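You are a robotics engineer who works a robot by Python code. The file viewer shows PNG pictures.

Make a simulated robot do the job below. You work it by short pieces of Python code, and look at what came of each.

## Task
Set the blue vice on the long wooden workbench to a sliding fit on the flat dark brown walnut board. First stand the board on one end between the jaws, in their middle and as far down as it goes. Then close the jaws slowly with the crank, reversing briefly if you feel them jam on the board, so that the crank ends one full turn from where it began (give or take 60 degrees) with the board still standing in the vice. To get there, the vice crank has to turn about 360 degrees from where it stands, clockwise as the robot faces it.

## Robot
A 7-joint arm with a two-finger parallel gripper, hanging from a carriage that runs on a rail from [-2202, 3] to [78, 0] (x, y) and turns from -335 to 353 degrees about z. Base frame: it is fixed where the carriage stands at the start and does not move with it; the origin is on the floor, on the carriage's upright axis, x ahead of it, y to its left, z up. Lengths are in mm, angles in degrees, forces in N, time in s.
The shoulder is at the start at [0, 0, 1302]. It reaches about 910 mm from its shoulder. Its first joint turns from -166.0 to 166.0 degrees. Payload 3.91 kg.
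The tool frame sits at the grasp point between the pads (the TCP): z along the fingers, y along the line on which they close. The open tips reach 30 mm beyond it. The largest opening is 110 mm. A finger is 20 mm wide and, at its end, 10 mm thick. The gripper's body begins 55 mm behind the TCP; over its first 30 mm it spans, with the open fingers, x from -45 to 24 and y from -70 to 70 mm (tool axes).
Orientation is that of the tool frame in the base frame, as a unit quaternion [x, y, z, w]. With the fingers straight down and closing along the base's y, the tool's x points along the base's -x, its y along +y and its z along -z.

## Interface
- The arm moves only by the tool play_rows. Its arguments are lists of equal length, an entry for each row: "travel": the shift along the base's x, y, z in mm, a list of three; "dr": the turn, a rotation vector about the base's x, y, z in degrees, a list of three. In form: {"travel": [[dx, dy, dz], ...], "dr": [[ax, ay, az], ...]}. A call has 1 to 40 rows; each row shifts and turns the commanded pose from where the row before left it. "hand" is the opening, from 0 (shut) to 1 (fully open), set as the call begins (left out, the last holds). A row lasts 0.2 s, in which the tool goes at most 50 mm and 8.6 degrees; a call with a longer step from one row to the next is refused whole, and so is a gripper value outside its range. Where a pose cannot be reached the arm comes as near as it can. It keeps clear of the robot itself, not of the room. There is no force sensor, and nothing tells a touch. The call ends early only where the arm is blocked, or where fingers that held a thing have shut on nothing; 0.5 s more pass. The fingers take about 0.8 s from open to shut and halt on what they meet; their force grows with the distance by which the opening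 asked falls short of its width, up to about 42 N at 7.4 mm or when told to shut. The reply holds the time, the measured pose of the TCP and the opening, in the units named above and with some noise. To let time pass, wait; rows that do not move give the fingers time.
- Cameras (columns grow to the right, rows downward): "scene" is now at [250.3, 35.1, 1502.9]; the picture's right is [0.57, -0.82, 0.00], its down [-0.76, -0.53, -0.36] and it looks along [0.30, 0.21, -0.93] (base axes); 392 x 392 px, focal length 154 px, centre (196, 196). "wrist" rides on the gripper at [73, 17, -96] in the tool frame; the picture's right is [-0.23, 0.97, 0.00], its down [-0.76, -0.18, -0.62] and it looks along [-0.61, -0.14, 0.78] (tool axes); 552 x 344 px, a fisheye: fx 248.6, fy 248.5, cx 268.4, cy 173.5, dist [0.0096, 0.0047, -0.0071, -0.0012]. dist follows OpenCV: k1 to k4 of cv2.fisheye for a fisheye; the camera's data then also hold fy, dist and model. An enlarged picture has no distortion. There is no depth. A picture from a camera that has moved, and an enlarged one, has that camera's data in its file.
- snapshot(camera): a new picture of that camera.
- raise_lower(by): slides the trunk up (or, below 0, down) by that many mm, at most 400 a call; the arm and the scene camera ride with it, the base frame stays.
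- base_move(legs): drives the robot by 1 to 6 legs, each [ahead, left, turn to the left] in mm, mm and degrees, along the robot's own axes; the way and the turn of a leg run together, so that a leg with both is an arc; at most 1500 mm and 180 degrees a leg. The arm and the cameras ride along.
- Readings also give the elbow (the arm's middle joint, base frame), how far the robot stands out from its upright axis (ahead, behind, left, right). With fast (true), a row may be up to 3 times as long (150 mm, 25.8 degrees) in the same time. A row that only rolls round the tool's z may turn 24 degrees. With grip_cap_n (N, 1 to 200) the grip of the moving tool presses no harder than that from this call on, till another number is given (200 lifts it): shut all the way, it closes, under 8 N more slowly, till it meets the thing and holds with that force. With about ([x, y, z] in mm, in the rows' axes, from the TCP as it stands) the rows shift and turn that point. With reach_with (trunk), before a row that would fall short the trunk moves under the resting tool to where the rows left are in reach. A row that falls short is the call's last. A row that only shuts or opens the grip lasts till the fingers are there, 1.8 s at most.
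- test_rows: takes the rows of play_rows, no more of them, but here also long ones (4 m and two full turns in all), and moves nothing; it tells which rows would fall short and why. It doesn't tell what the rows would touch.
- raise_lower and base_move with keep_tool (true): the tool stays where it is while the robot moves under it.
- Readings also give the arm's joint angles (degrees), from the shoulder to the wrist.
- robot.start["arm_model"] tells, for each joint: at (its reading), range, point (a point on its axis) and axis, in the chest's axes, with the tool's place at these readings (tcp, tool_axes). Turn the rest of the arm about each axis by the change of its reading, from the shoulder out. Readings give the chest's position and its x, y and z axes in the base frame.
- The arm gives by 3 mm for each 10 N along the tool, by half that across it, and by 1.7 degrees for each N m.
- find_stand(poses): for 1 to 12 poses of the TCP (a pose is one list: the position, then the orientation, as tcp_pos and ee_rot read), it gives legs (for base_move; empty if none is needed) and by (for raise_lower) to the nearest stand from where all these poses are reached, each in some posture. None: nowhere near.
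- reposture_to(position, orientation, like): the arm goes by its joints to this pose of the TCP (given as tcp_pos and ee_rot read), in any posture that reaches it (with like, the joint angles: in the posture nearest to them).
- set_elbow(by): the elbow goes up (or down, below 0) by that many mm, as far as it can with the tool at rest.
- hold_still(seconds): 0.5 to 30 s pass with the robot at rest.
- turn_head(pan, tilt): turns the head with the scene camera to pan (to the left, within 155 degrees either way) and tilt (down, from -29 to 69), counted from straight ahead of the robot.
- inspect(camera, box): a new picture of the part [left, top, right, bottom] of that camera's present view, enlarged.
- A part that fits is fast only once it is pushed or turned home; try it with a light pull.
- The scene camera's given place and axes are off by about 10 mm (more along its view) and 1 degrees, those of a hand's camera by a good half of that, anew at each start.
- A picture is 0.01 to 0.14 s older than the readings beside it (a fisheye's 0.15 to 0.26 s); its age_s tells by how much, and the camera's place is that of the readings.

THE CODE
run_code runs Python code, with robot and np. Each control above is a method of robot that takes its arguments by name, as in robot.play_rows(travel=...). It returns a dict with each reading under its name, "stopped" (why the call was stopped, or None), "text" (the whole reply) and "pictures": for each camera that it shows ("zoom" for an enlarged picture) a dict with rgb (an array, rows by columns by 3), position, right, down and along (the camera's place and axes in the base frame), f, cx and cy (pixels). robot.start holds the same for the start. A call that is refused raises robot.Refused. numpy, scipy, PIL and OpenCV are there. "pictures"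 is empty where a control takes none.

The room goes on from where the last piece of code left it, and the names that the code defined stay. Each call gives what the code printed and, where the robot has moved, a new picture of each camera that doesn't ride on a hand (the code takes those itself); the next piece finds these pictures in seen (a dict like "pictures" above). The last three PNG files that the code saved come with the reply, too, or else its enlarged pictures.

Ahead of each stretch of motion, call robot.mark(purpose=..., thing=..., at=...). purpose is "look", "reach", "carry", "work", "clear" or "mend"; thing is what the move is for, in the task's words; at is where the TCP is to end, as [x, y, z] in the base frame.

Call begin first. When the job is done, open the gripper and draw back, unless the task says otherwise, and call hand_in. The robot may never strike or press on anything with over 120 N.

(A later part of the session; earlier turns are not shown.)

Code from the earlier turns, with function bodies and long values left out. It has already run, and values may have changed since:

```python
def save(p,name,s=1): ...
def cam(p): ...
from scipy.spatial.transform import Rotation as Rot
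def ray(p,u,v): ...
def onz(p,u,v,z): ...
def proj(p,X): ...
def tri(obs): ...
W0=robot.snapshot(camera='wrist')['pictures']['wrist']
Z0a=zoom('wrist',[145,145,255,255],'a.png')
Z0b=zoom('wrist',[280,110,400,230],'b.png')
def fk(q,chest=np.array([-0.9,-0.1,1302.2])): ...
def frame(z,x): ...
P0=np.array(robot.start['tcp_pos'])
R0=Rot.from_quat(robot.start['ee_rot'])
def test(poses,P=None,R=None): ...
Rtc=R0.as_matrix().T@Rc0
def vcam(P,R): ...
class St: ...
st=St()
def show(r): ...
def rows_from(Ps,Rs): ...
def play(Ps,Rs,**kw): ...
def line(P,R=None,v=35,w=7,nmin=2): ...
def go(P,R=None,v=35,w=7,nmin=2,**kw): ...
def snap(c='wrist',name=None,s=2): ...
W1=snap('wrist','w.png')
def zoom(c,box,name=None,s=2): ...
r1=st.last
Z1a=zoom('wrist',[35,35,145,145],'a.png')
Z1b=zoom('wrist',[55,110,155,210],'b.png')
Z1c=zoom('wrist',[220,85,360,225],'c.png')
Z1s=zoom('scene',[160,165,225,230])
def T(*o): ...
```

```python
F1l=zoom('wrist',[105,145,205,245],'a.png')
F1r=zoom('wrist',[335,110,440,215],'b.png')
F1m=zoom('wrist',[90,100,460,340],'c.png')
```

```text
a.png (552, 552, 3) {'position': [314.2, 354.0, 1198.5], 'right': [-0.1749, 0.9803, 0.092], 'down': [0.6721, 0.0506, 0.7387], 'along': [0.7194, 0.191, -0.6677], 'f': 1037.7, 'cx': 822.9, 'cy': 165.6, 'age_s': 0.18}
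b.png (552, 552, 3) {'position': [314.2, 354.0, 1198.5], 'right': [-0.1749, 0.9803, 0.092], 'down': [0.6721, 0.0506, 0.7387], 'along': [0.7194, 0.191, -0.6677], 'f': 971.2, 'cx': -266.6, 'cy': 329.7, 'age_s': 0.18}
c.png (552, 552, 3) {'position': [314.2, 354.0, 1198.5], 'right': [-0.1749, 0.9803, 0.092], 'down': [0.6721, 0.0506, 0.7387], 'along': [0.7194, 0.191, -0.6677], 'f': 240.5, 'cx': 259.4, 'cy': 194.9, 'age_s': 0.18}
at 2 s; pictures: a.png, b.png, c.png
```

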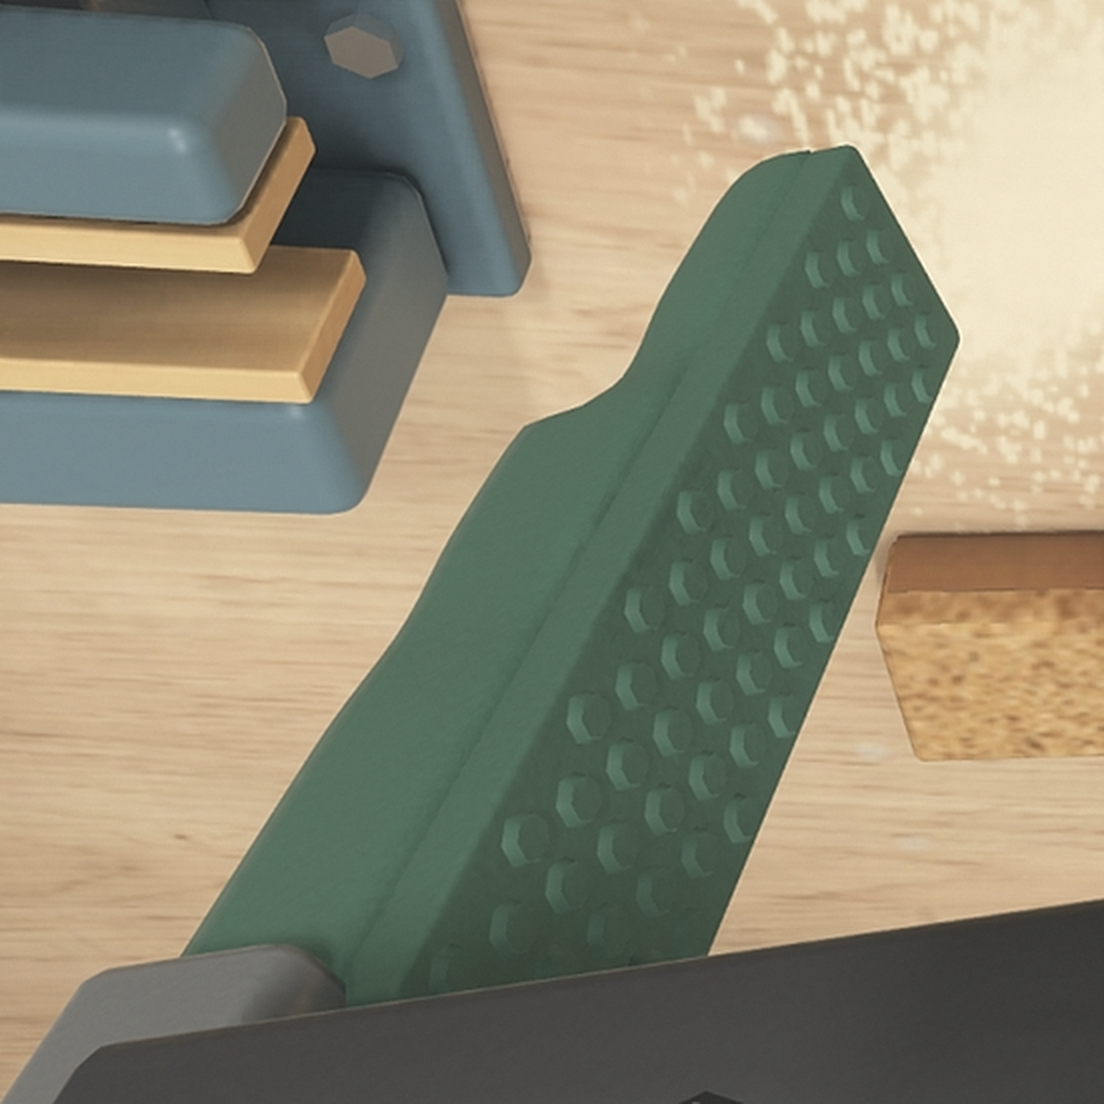

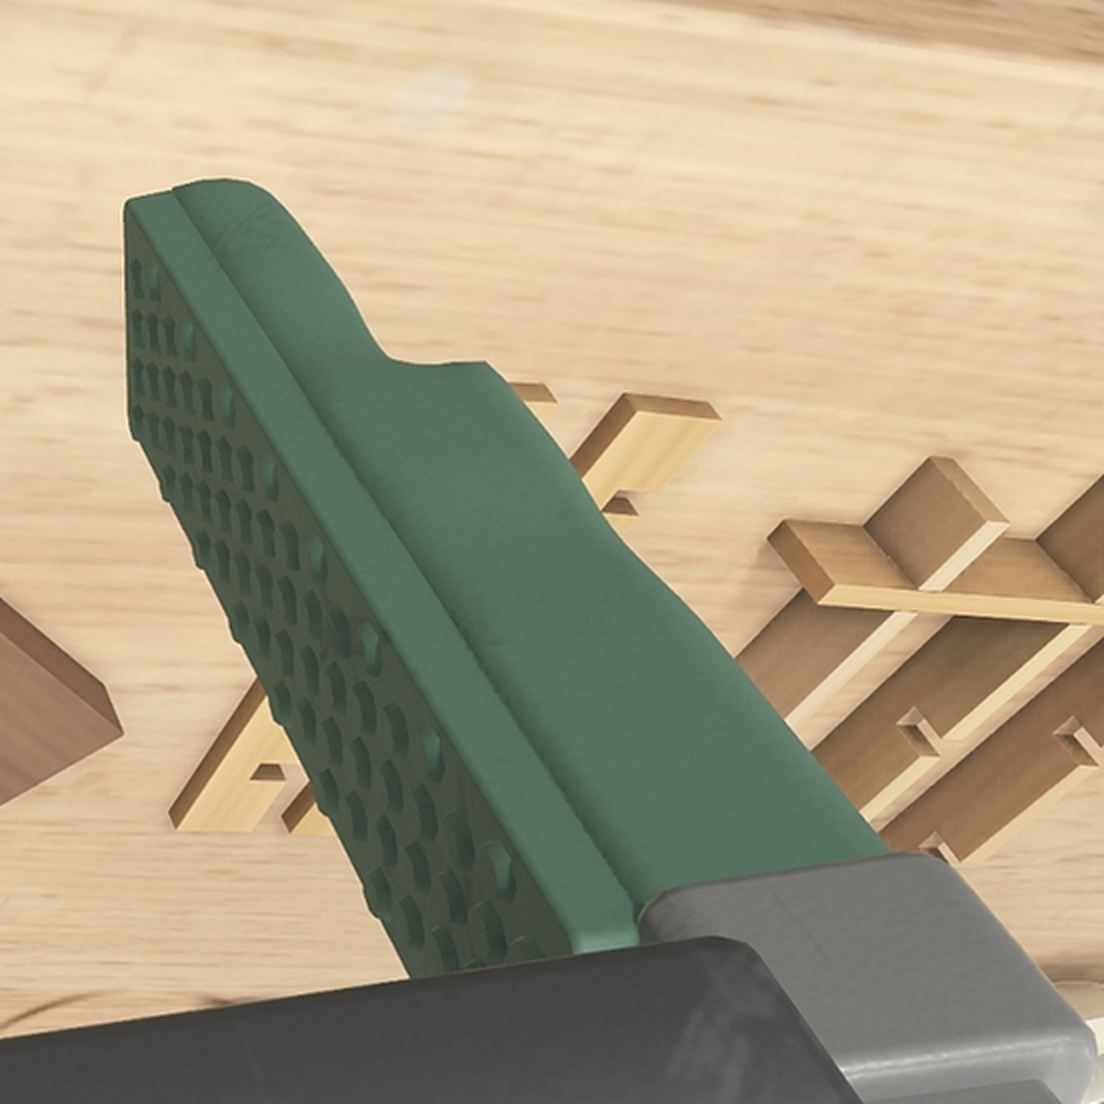

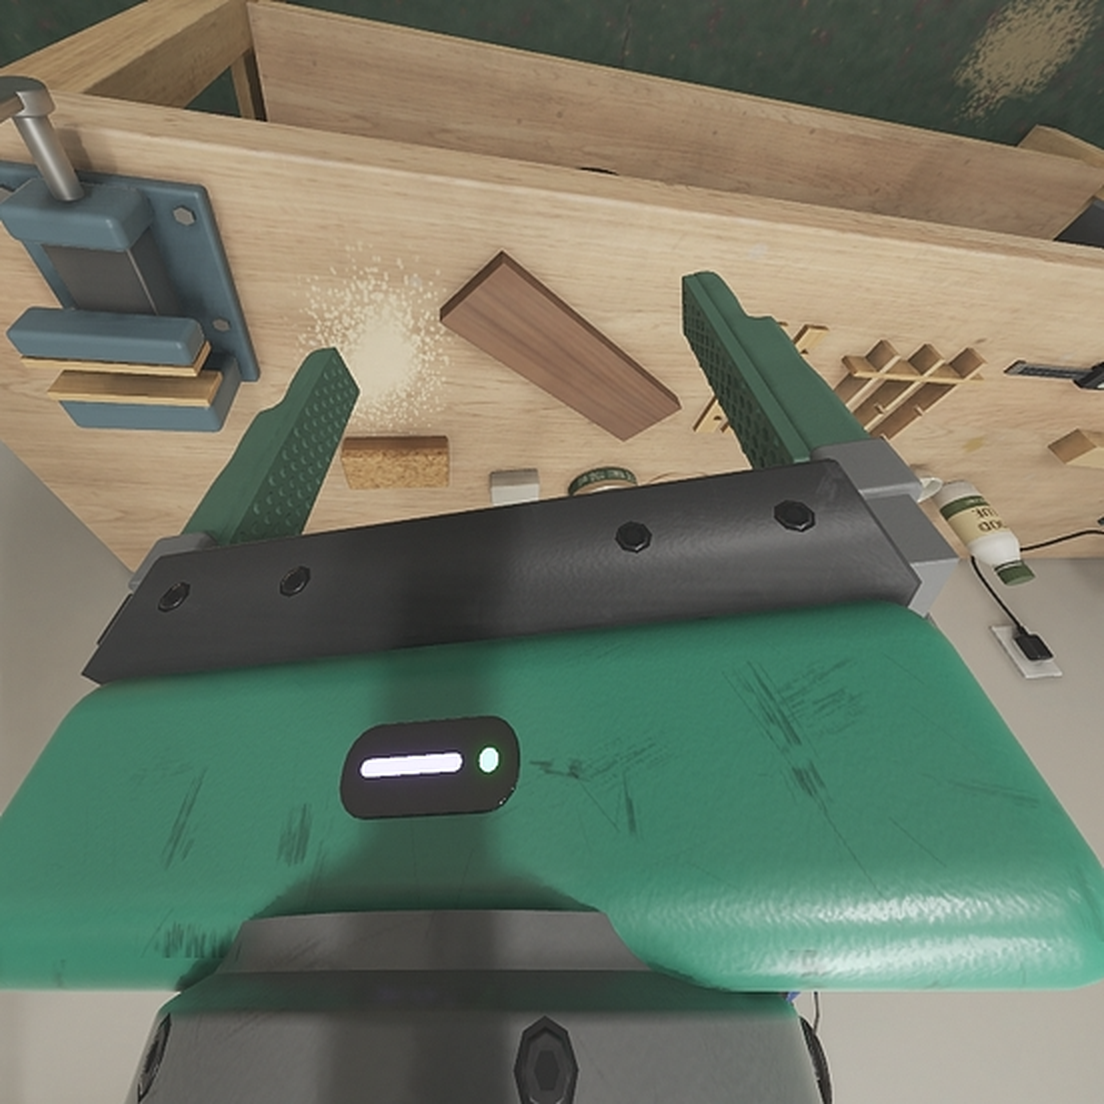

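```python
from scipy.optimize import least_squares
def bear(p,u,v):
    o,d=ray(p,u,v);M=np.stack([p['right'],p['down'],p['along']],1);b=np.linalg.solve(M,d);return b/np.linalg.norm(b)
def pose(p): return np.array(p['position'],float),Rot.from_matrix(np.stack([p['right'],p['down'],p['along']],1)).as_matrix()
Rm1=Rot.from_quat(r1['ee_rot']);print(Rm1.as_matrix().T@pose(W1)[1],Rm1.inv().apply(pose(W1)[0]-r1['tcp_pos']))
RtcN=Rot.from_matrix([Rtc,Rm1.as_matrix().T@pose(W1)[1]]).mean().as_matrix(); ptcN=np.array([73,17,-96.])
views={'t':(ptcN,RtcN),0:pose(W0),1:pose(W1)}
PAR={} # name:(init,sigma)
def par(n,v,s): PAR[n]=(np.atleast_1d(np.array(v,float)),np.broadcast_to(np.array(s,float),np.atleast_1d(v).shape).copy())
par('dt',[0,0,0],5);par('dr',[0,0,0],0.6)
def addview(k,p,sp=0.7,sr=0.1):
    views[k]=pose(p);par(f'vt{k}',[0,0,0],sp);par(f'vr{k}',[0,0,0],sr)
addview(0,W0);addview(1,W1)
par('hw',10,0.7);par('zt',30,0.7);par('hy',55.3,0.5);par('scr',[20,-60,55,30],20);par('sh',[10,70,10],20);par('be',[20,-55],20)
par('zb',900,100);par('board',[560,470,55,220,70,18],[100,100,20,100,50,20]);par('jaw',[590,130,1000,0,100,25,6,30],[100,100,100,10,50,20,10,30])
OBS=[]
def pt(k,p,u,v,fn,s=2,name='',sc=2): OBS.append(('p',k,bear(p,u/sc,v/sc),fn,s/sc/p['f'],name))
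def ln(k,p,u,v,fn,s=2,name='',sc=2): OBS.append(('l',k,bear(p,u/sc,v/sc),fn,s/sc/p['f'],name))
def campose(Q,k):
    o,M=views[k]
    if k!='t':
        o=o+Q[f'vt{k}'];M=Rot.from_rotvec(Q[f'vr{k}'],degrees=True).as_matrix()@M
    if isinstance(k,str) and k[0]=='s': return o+M@Q['sdt'],M@Rot.from_rotvec(Q['sdr'],degrees=True).as_matrix()
    return o+M@Q['dt'],M@Rot.from_rotvec(Q['dr'],degrees=True).as_matrix()
def unpack(x):
    Q={};i=0
    for n,(v,s) in PAR.items(): Q[n]=x[i:i+len(v)];i+=len(v)
    return Q
PLANE=[] # (k1,b1,k2,b2,sigma)
def resid(x,detail=False):
    Q=unpack(x);C={k:campose(Q,k) for k in views};out=[];det=[]
    for t,k,b,fn,s,name in OBS:
        o,M=C[k];d=M@b
        if t=='p':
            X=np.array(fn(Q),float)-o;e=(X/np.linalg.norm(X)-d)/s
        else:
            X,D=fn(Q);n=np.cross(np.array(X,float)-o,D);e=np.array([n@d/np.linalg.norm(n)/s])
        out.append(e);det.append((k,name,round(float(np.linalg.norm(e)),1)))
    for k1,b1,k2,b2,s in PLANE:
        o,M=C[k1];d=b1@M.T;X=o+d*((Q['zb'][0]-o[2])/d[:,2:3]);o2,M2=C[k2];Y=X-o2;e=(Y/np.linalg.norm(Y,axis=1,keepdims=True)-b2@M2.T)/s
        out.append(e.ravel());det.append((k1,k2,round(float(np.sqrt((e**2).sum(1).mean())),1)))
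    for n,(v,s) in PAR.items(): out.append((Q[n]-v)/s)
    return det if detail else np.concatenate(out)
Q={}
def solve(pr=True):
    global Q
    x0=np.concatenate([Q[n] if n in Q and len(Q[n])==len(v) else v for n,(v,s) in PAR.items()])
    s=least_squares(resid,x0,loss='soft_l1',f_scale=2,x_scale='jac',max_nfev=60);Q=unpack(s.x)
    sd=unpack(np.sqrt(np.diag(np.linalg.inv(s.jac.T@s.jac))))
    for n in PAR: print(n,Q[n],'+-',sd[n])
    print('cost',s.cost,[d for d in resid(s.x,True) if d[2]>1.5])
ez=np.array([0,0,1.]);ey=np.array([0,1.,0]);ex=np.array([1.,0,0])
fc=lambda a,b:(lambda Q:[a*Q['hw'][0],b*Q['hy'][0],Q['zt'][0]])
fl=lambda a,b:(lambda Q:(fc(a,b)(Q),ez))
pt('t',F1l,855,143,fc(1,-1),4,'f1');pt('t',F1l,961,337,fc(-1,-1),4,'f2');pt('t',F1r,124,200,fc(1,1),4,'f3');pt('t',F1r,128,425,fc(-1,1),6,'f4')
ln('t',F1l,405,992,fl(1,-1),5,'l1');ln('t',F1l,708,955,fl(-1,-1),5,'l2');ln('t',F1r,572,935,fl(1,1),5,'l3');ln('t',F1r,411,978,fl(-1,1),5,'l4')
for (u,v),i,sg in [((174,597),2,-1),((795,516),2,1),((294,581),3,-1),((633,537),3,1)]:
    pt('t',F1m,u,v,(lambda Q,i=i,sg=sg:[Q['scr'][0],sg*Q['scr'][i],Q['scr'][1]]),2,'scr')
pt('t',F1l,527,427,lambda Q:Q['sh']*[1,-1,1],6,'sh');pt('t',F1r,486,362,lambda Q:Q['sh'],6,'sh')
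for p_,u,v in [(F1l,110,1045),(F1l,1100,901),(F1r,0,1038),(F1r,715,936)]: ln('t',p_,u,v,lambda Q:([Q['be'][0],0,Q['be'][1]],ey),2,'be')
def bc(l,w,t):
    def f(Q):
        x,y,a,Ln,Wd,Th=Q['board'];a=np.radians(a)
        return np.array([x+l*Ln/2*np.cos(a)-w*Wd/2*np.sin(a),y+l*Ln/2*np.sin(a)+w*Wd/2*np.cos(a),Q['zb'][0]+t*Th])
    return f
def jc(far,left,outer=0,bot=0):
    def f(Q):
        x,y,z,a,Wd,G,Th,H=Q['jaw'];a=np.radians(a);l=far*(G/2+outer*Th);w=left*Wd/2
        return np.array([x+l*np.cos(a)-w*np.sin(a),y+l*np.sin(a)+w*np.cos(a),z-bot*H])
    return f
for k,p_,lst in [(0,Z0b,[(205,502,(-1,1,0)),(210,540,(-1,1,1)),(82,696,(-1,-1,0)),(86,736,(-1,-1,1))]),(1,Z1c,[(309,179,(-1,1,0)),(316,227,(-1,1,1)),(75,400,(-1,-1,0)),(74,451,(-1,-1,1)),(986,773,(1,1,1)),(968,728,(1,1,0)),(766,900,(1,-1,1))])]:
    for u,v,c in lst: pt(k,p_,u,v,bc(*c),2,f'b{c}')
def edge(f,g): return lambda Q:(f(Q),g(Q)-f(Q))
ln(0,Z0b,770,695,edge(bc(-1,1,0),bc(1,1,0)),2,'be1');ln(0,Z0b,735,936,edge(bc(-1,-1,1),bc(1,-1,1)),2,'be2')
for k,p_,lst in [(0,Z0a,[(809,757,(-1,1)),(445,810,(-1,-1)),(843,817,(1,1)),(489,865,(1,-1)),(851,834,(1,1,1)),(498,884,(1,-1,1)),(857,730,(1,1,0,1)),(436,791,(-1,-1,1)),(801,738,(-1,1,1))]),(1,Z1b,[(815,629,(-1,1)),(244,597,(-1,-1)),(851,704,(1,1)),(319,681,(1,-1)),(860,728,(1,1,1)),(333,707,(1,-1,1)),(892,612,(1,1,0,1)),(231,568,(-1,-1,1)),(805,603,(-1,1,1)),(862,533,(-1,1,0,1))])]:
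    for u,v,c in lst: pt(k,p_,u,v,jc(*c),2,f'j{c}')
solve()
```

```text
[[-0.23 -0.76 -0.61]
 [ 0.97 -0.18 -0.14]
 [-0.   -0.63  0.78]] [ 72.22  19.52 -96.25]
dt [  2.75  -3.79 -10.21] +- [0.57 0.68 1.46]
dr [-0.14  0.39 -0.18] +- [0.18 0.21 0.08]
vt0 [0.32 0.3  0.25] +- [0.7  0.67 0.68]
vr0 [ 0.02 -0.08  0.03] +- [0.09 0.09 0.08]
vt1 [-0.32 -0.31 -0.25] +- [0.7  0.67 0.68]
vr1 [-0.04  0.06 -0.01] +- [0.09 0.09 0.09]
hw [9.67] +- [0.18]
zt [29.99] +- [0.69]
hy [55.37] +- [0.47]
scr [ 24.38 -64.11  44.87  24.59] +- [0.94 1.22 0.81 0.49]
sh [ 9.92 69.11  0.84] +- [1.27 1.31 1.94]
be [ 21.28 -53.4 ] +- [15.63 12.53]
zb [880.49] +- [3.91]
board [602.39 493.25  54.84 261.1   74.74  17.04] +- [4.1  2.28 0.19 3.36 0.87 0.49]
jaw [584.62 154.24 956.67  -0.3   98.37  24.75   7.33  28.57] +- [5.39 3.48 4.75 0.27 1.51 0.63 0.37 0.69]
cost 11.96626128558729 []
at 2 s; pictures: none, as the robot has not moved
```

```python
al=np.radians(33);LEV=20
def pickpose():
    x,y,a,Ln,Wd,Th=Q['board'];L=np.array([np.cos(np.radians(a)),np.sin(np.radians(a)),0])
    R=frame(-ez*np.cos(al)+L*np.sin(al),-L)
    tip=np.array([x,y,Q['zb'][0]+2+10*np.sin(al)])-L*LEV
    return tip-R.apply([0,0,30]),R,L
Pg,Rg,L=pickpose();print(Pg)
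Rplace=frame([np.cos(al),0,-np.sin(al)],ez)
Ppre=Pg+ez*55-L*15
print(test([(Ppre,Rg),(Pg,Rg),(Pg+[-20,-30,150],Rg),([560,154,1150],Rplace),([560,154,1090],Rplace)],st.P,st.R)['text'])
robot.mark(purpose='reach',thing='walnut board',at=Pg.tolist())
r=go(Ppre,Rg)
r2=r;W2=snap('wrist','w.png'); S2=snap('scene','s.png',2.5)
```

```text
[581.47 463.55 913.1 ]
[[ 12.01 -19.59  30.82]
 [  0.     0.     0.  ]
 [  0.     0.     0.  ]
 [-94.26 -48.9   94.26]
 [  0.     0.     0.  ]]
every row is in reach
{'stopped': None, 'time_s': 4.4, 'tcp_pos': [573.8, 453.9, 965.5], 'ee_rot': [-0.44, 0.852, 0.13, 0.252], 'grip_width': 109.9, 'joint angles': [-5.3, 73.8, -91.1, 59.1, 68.5, -48.7, 14.5], 'elbow': [336.2, 69.1, 1200.7], 'chest position': [0.9, 0.9, 1303.1]}
cmd [572.83 451.28 968.1 ] err [ 0.97  2.62 -2.6 ] [-0.05  0.02 -0.22]
at 4 s; pictures: scene, w.png, s.png
```

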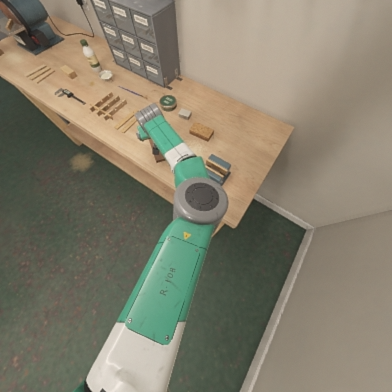

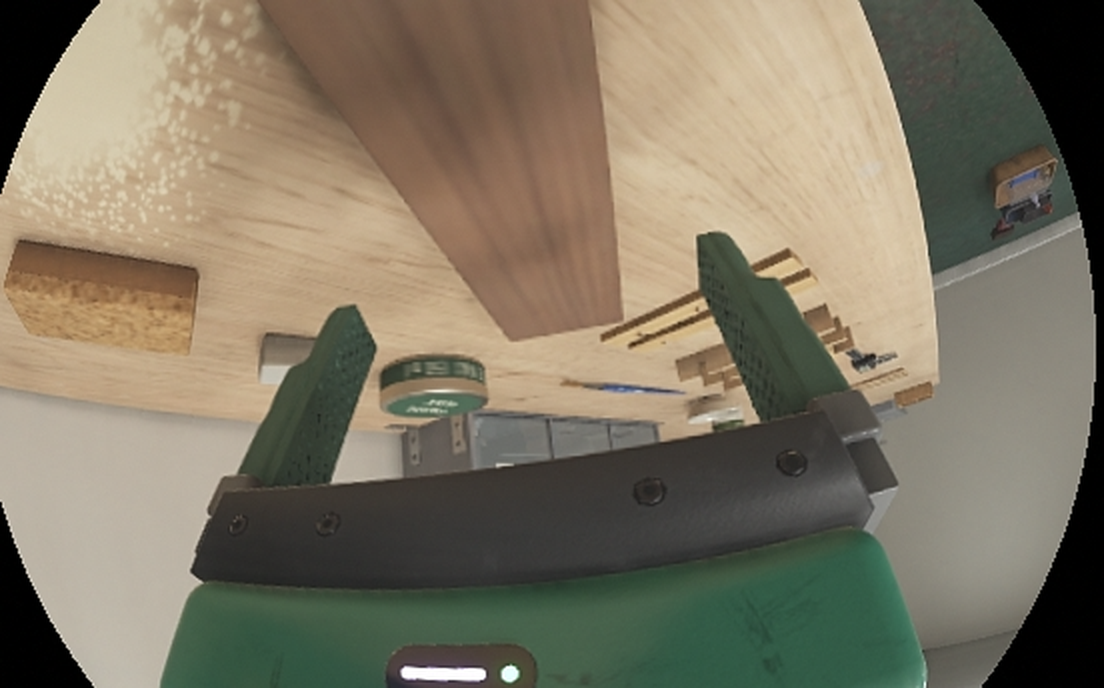

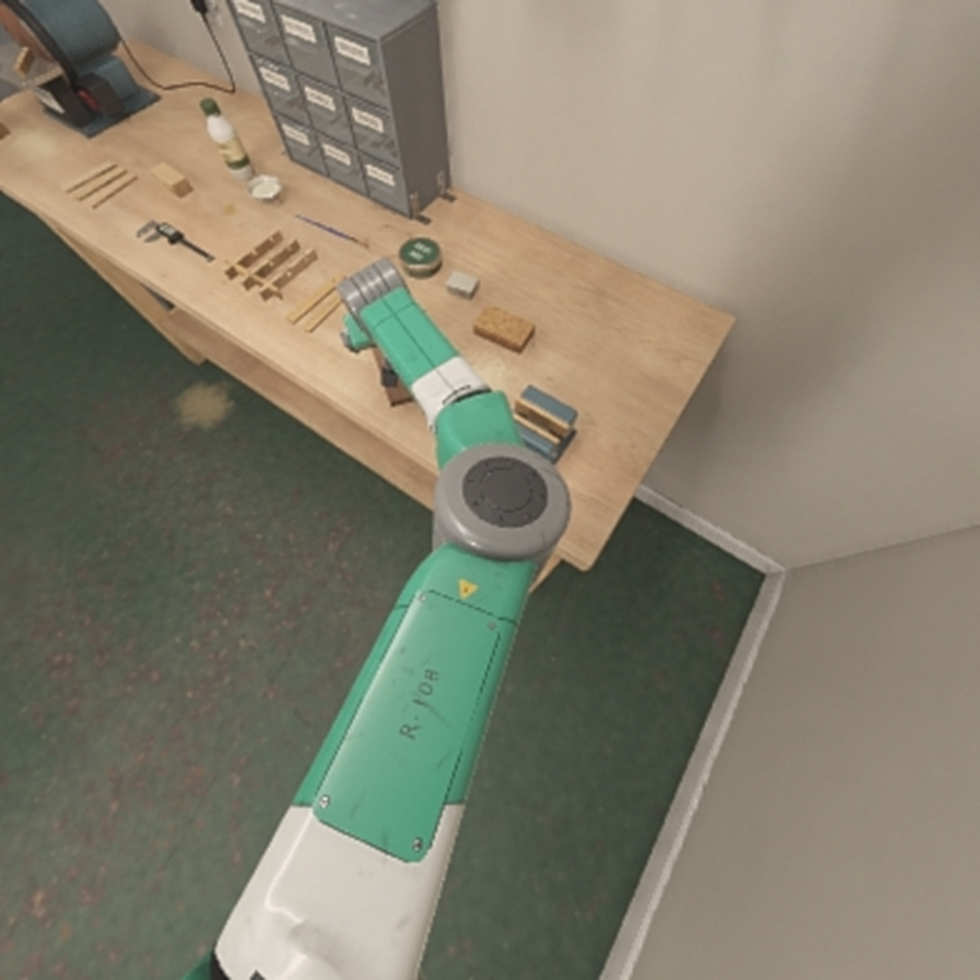

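```python
Z2a=zoom('wrist',[130,0,330,200],'a.png')
Z2b=zoom('wrist',[230,110,340,220],'b.png')
Z2s=zoom('scene',[188,140,248,200],'c.png',2.5)
rr=robot.snapshot(camera='wrist');print(rr['text']); print(cam(W2))
o,M=pose(W2);Rt=Rot.from_matrix(M@RtcN.T);print('tcp from cam',o-Rt.apply(ptcN),(Rt*st.R.inv()).as_rotvec(degrees=True))
```

```text
a.png (552, 552, 3) {'position': [493.7, 372.9, 1006.5], 'right': [-0.6831, 0.72, 0.1226], 'down': [0.3184, 0.1425, 0.9372], 'along': [0.6573, 0.6792, -0.3266], 'f': 511.6, 'cx': 393.9, 'cy': 490.9, 'age_s': 0.187}
b.png (552, 552, 3) {'position': [493.7, 372.9, 1006.5], 'right': [-0.6831, 0.72, 0.1226], 'down': [0.3184, 0.1425, 0.9372], 'along': [0.6573, 0.6792, -0.3266], 'f': 1191.6, 'cx': 190.6, 'cy': 319.8, 'age_s': 0.187}
c.png (392, 392, 3) {'position': [250.3, 35.1, 1503.0], 'right': [0.5722, -0.8201, 0.0001], 'down': [-0.7644, -0.5334, -0.3622], 'along': [0.2971, 0.2072, -0.9321], 'f': 1006.9, 'cx': 52.3, 'cy': 365.9, 'age_s': 0.11}
taken
{'position': [493.7, 372.9, 1006.5], 'right': [-0.6831, 0.72, 0.1226], 'down': [0.3184, 0.1425, 0.9372], 'along': [0.6573, 0.6792, -0.3266], 'f': 248.6, 'cx': 268.4, 'cy': 173.5, 'fy': 248.5, 'dist': [0.0096, 0.0047, -0.0071, -0.0012], 'model': 'fisheye', 'age_s': 0.187}
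tcp from cam [573.36 455.44 965.57] [-0.11  0.01 -0.28]
at 4 s; pictures: a.png, b.png, c.png
```

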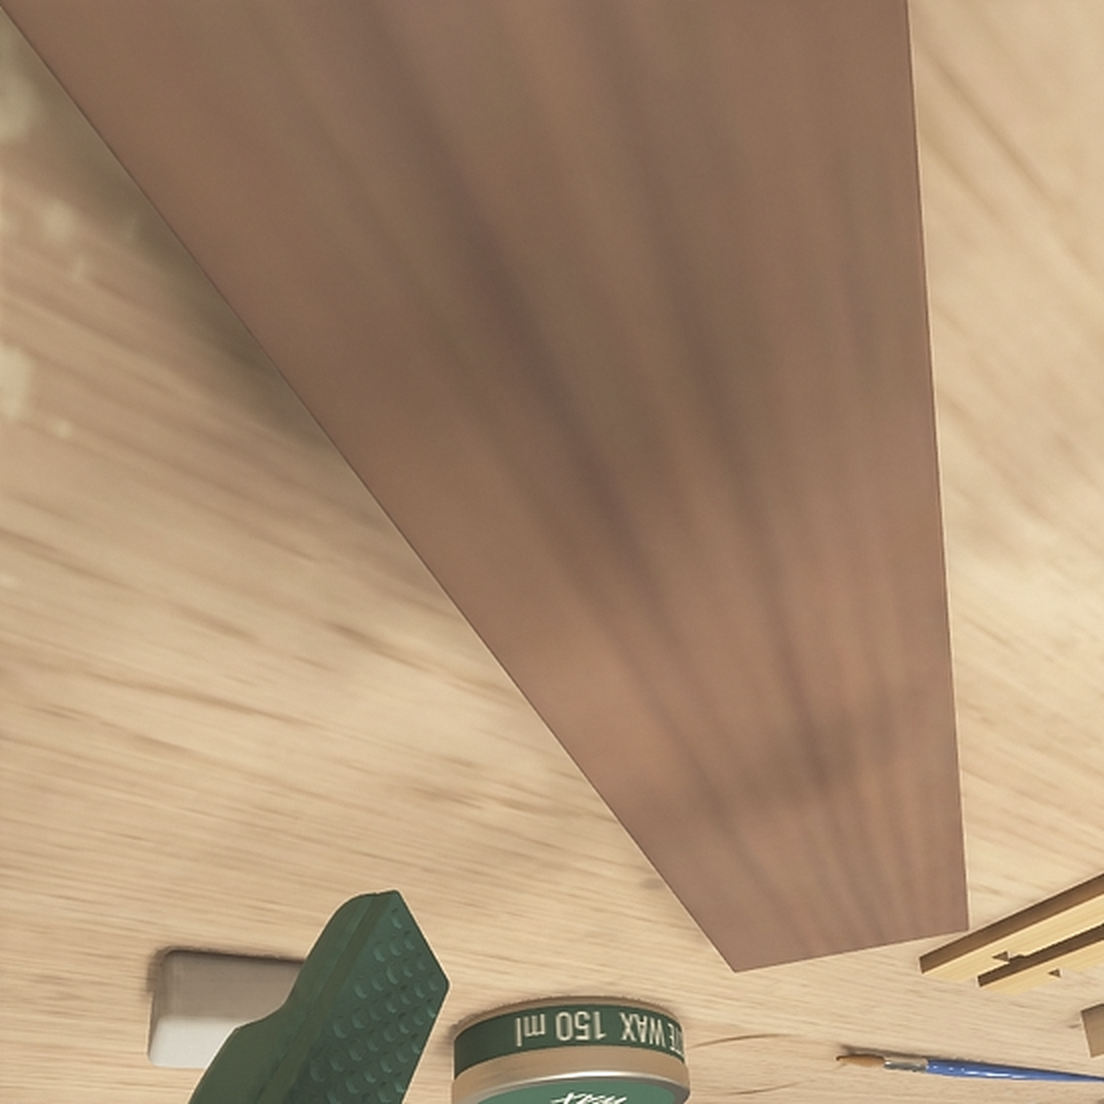

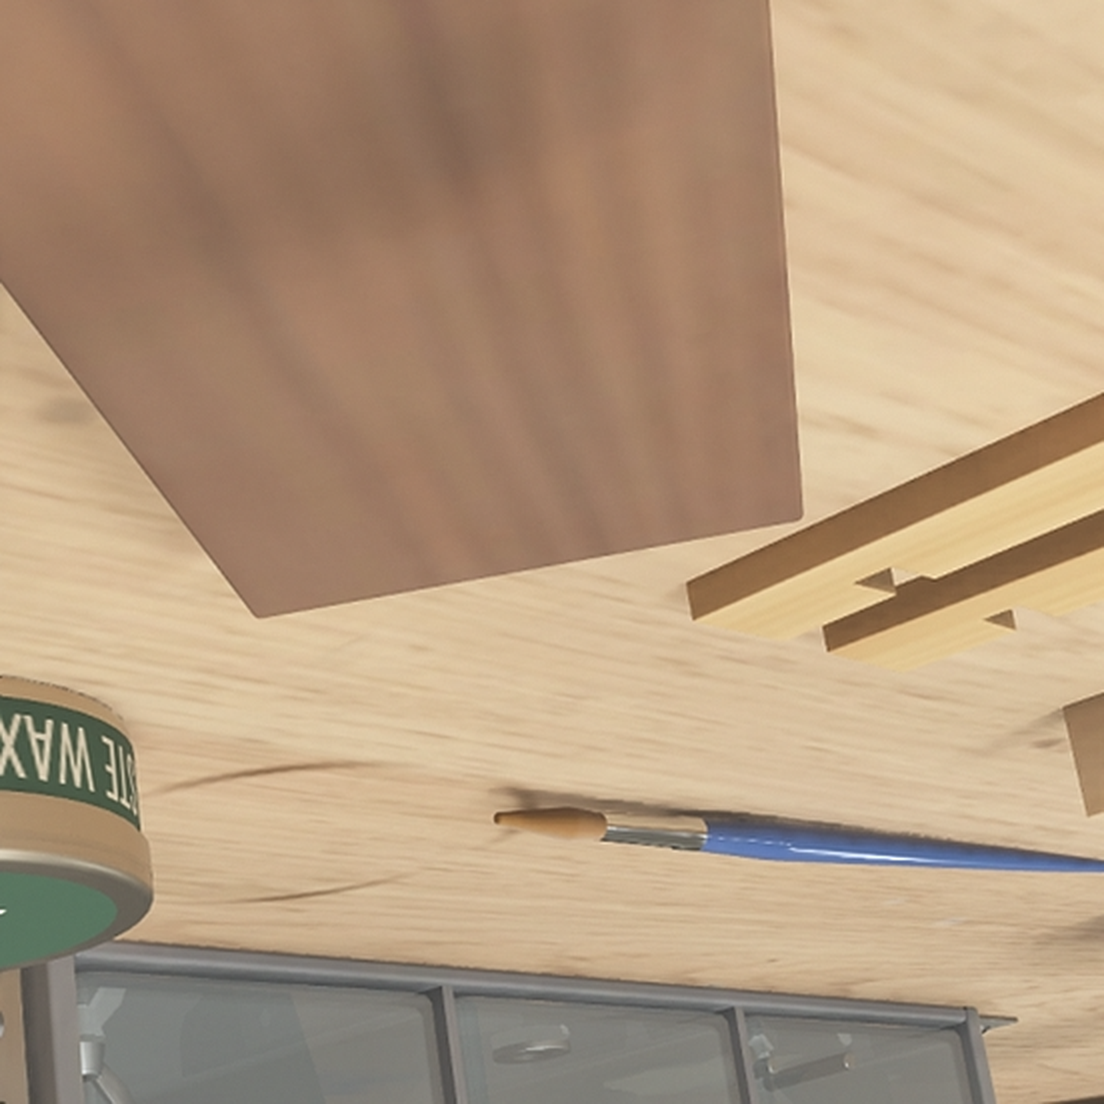

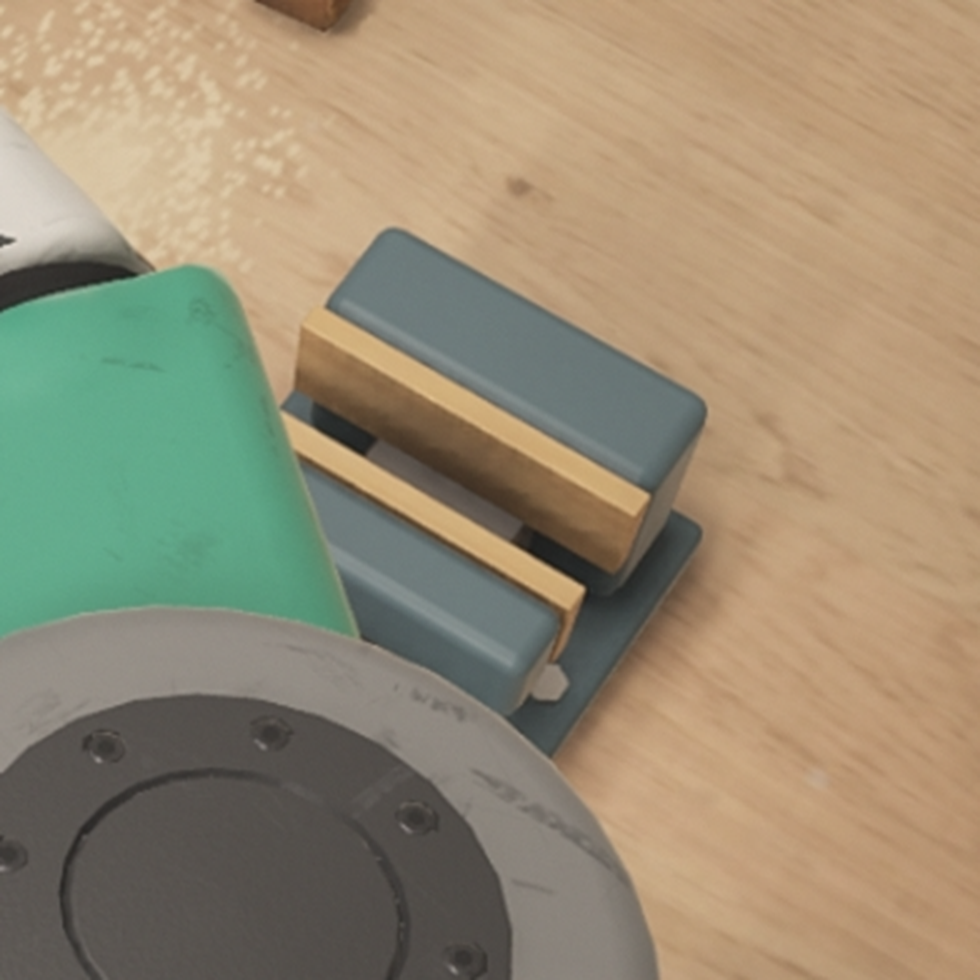

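```python
addview(2,W2,1.0,0.12)
pt(2,Z2b,258,619,bc(1,-1,1),2,'b');pt(2,Z2b,803,518,bc(1,1,1),2,'b')
ln(2,Z2a,0,7,edge(bc(-1,-1,1),bc(1,-1,1)),2,'e');ln(2,Z2a,909,0,edge(bc(-1,1,1),bc(1,1,1)),2,'e')
ln(2,Z2b,0,281,edge(bc(-1,-1,1),bc(1,-1,1)),2,'e');ln(2,Z2b,771,0,edge(bc(-1,1,1),bc(1,1,1)),2,'e')
def free(n,X0,*obs):
    par(n,X0,200)
    for k,p_,u,v,*sc in obs: pt(k,p_,u,v,lambda Q,n=n:Q[n],2,n,*(sc or [2]))
free('strip',[680,640,890],(1,F1r,179,831),(2,Z2b,694,620))
par('sdt',[0,0,0],[10,10,15]);par('sdr',[0,0,0],1.2);addview('s0',S2,0.5,0.03)
for u,v,c in [(302,323,(1,1)),(316,305,(1,1,1)),(635,516,(1,-1)),(649,494,(1,-1,1)),(585,590,(-1,-1)),(570,612,(-1,-1,1)),(294,389,(1,1,0,1)),(614,576,(1,-1,0,1))]: pt('s0',Z2s,u,v,jc(*c),2,f'j{c}',2.5)
solve()
Z2t=zoom('scene',[110,105,175,170],'a.png',2.5)
```

```text
dt [  2.72  -3.47 -10.12] +- [0.45 0.59 1.34]
dr [-0.   0.4 -0.2] +- [0.13 0.16 0.07]
vt0 [0.22 0.29 0.33] +- [0.66 0.66 0.68]
vr0 [-0.   -0.09  0.04] +- [0.09 0.09 0.08]
vt1 [-0.37 -0.27 -0.54] +- [0.64 0.62 0.65]
vr1 [-0.02  0.08 -0.03] +- [0.08 0.09 0.08]
hw [9.65] +- [0.18]
zt [30.04] +- [0.69]
hy [55.31] +- [0.45]
scr [ 24.31 -64.19  44.75  24.53] +- [0.82 1.09 0.75 0.46]
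sh [ 9.88 69.09  0.87] +- [1.27 1.29 1.94]
be [ 21.22 -53.48] +- [15.6  12.57]
zb [878.81] +- [1.71]
board [602.44 493.5   54.86 261.35  74.86  17.08] +- [1.67 1.45 0.16 1.6  0.55 0.47]
jaw [583.97 154.44 956.07  -0.28  98.29  24.77   7.28  28.79] +- [4.93 3.09 4.36 0.25 1.36 0.55 0.3  0.62]
vt2 [ 0.22 -0.01  0.41] +- [0.9  0.92 0.89]
vr2 [-0.    0.02  0.02] +- [0.1  0.11 0.09]
strip [700.46 667.82 884.57] +- [2.54 2.94 1.93]
sdt [ 6.12 -1.52  9.57] +- [6.87 6.27 5.8 ]
sdr [0.47 0.83 0.46] +- [0.55 0.57 0.38]
vts0 [ 0.01 -0.01 -0.01] +- [0.5 0.5 0.5]
vrs0 [-0. -0. -0.] +- [0.03 0.03 0.03]
cost 15.741691486866316 []
a.png (392, 392, 3) {'position': [250.3, 35.1, 1503.0], 'right': [0.5722, -0.8201, 0.0001], 'down': [-0.7644, -0.5334, -0.3622], 'along': [0.2971, 0.2072, -0.9321], 'f': 929.5, 'cx': 518.6, 'cy': 548.8, 'age_s': 0.11}
at 4 s; pictures: a.png
```

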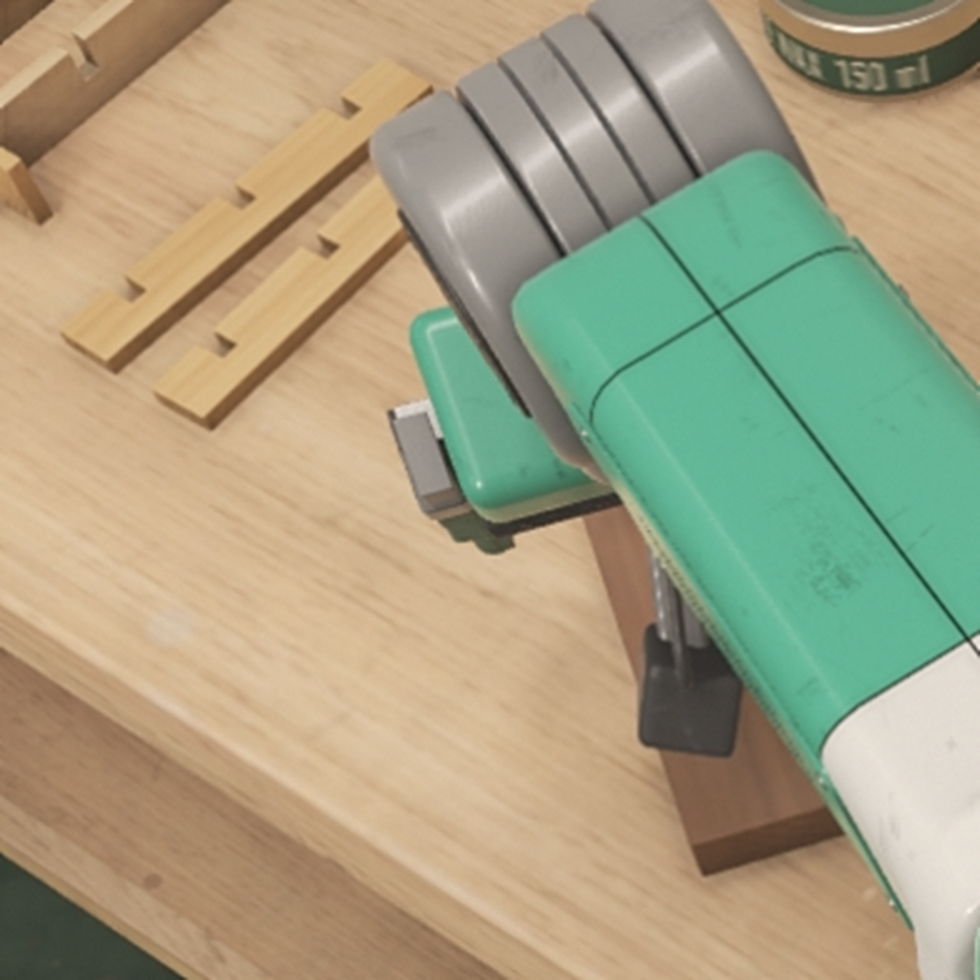

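```python
Pg,Rg,L=pickpose();print(Pg)
robot.mark(purpose='reach',thing='walnut board',at=Pg.tolist())
r=go(Pg+[-0.3,-1,2.5],Rg,v=18)
r3=r;W3=snap('wrist','w.png')
def tcpcam(p):
    o,M=pose(p);Rt=Rot.from_matrix(M@RtcN.T);return o-Rt.apply(ptcN),Rt
print(tcpcam(W3)[0])
Z3a=zoom('wrist',[110,0,420,310],'a.png')
```

```text
[581.52 463.78 911.42]
{'stopped': None, 'time_s': 5.7, 'tcp_pos': [583.8, 463.7, 912.1], 'ee_rot': [-0.439, 0.852, 0.13, 0.252], 'grip_width': 109.9, 'joint angles': [-12.1, 69.1, -88.8, 45.5, 70.3, -43.6, 6.6], 'elbow': [316.5, 107.3, 1175.5], 'chest position': [1.1, 0.9, 1303.1]}
cmd [581.22 462.78 913.92] err [ 2.58  0.92 -1.82] [-0.02  0.03 -0.34]
[582.95 465.47 912.79]
a.png (552, 552, 3) {'position': [503.3, 382.9, 953.7], 'right': [-0.6831, 0.7199, 0.1232], 'down': [0.3186, 0.142, 0.9371], 'along': [0.6571, 0.6794, -0.3264], 'f': 308.9, 'cx': 284.4, 'cy': 320.1, 'age_s': 0.185}
at 6 s; pictures: scene, w.png, a.png
```

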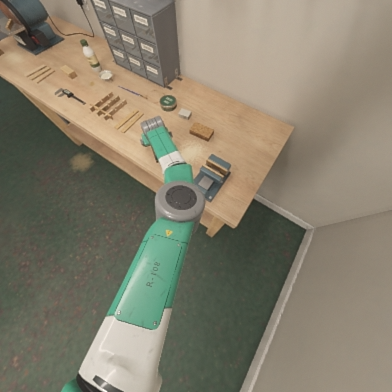

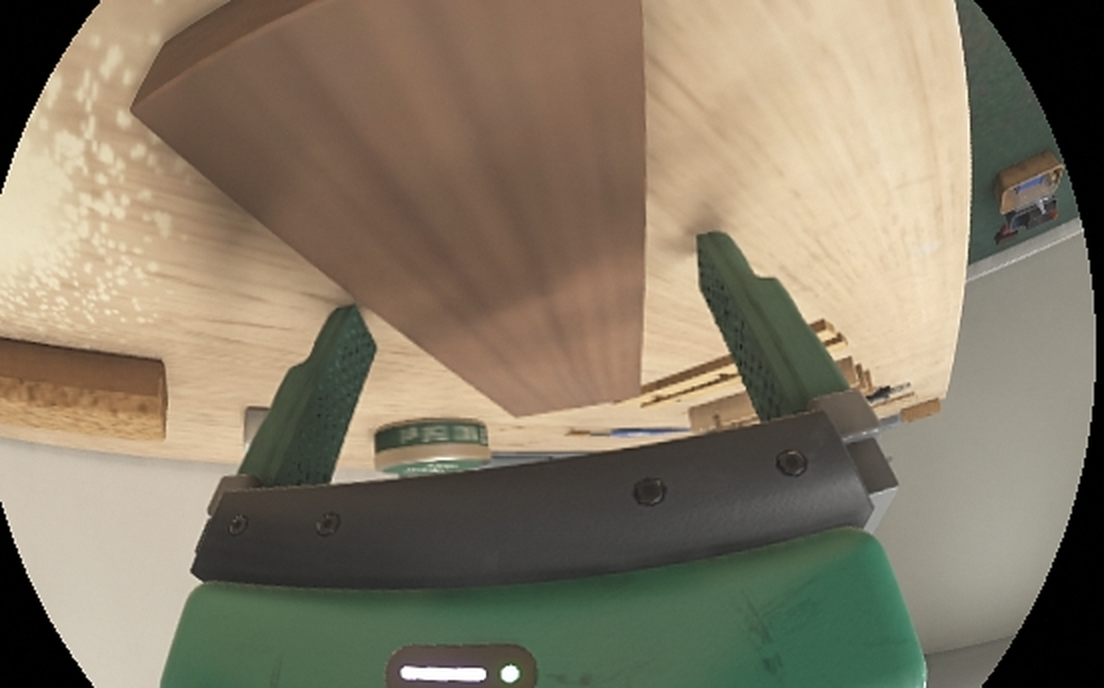

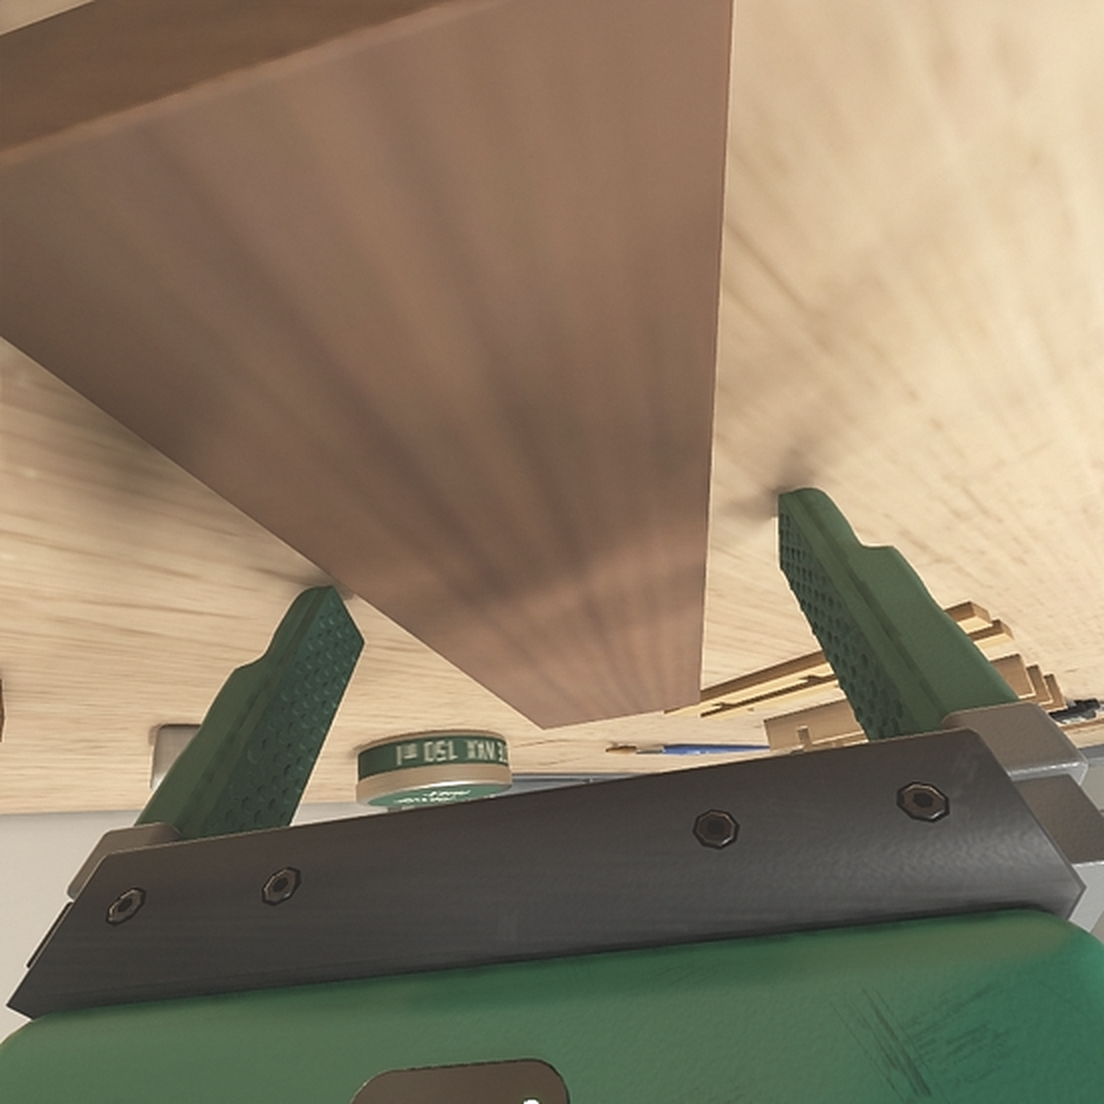

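```python
Z3b=zoom('wrist',[55,5,145,95],'a.png')
Z3c=zoom('wrist',[240,140,340,240],'b.png')
Z3s=zoom('scene',[182,143,244,205],'c.png',2.5)
```

```text
a.png (552, 552, 3) {'position': [503.3, 382.9, 953.7], 'right': [-0.6831, 0.7199, 0.1232], 'down': [0.3186, 0.142, 0.9371], 'along': [0.6571, 0.6794, -0.3264], 'f': 585.0, 'cx': 879.4, 'cy': 727.5, 'age_s': 0.185}
b.png (552, 552, 3) {'position': [503.3, 382.9, 953.7], 'right': [-0.6831, 0.7199, 0.1232], 'down': [0.3186, 0.142, 0.9371], 'along': [0.6571, 0.6794, -0.3264], 'f': 1310.9, 'cx': 154.0, 'cy': 182.7, 'age_s': 0.185}
c.png (392, 392, 3) {'position': [250.4, 35.1, 1503.0], 'right': [0.5722, -0.8201, 0.0001], 'down': [-0.7643, -0.5334, -0.3624], 'along': [0.2972, 0.2073, -0.932], 'f': 974.4, 'cx': 88.5, 'cy': 335.1, 'age_s': 0.109}
at 6 s; pictures: a.png, b.png, c.png
```

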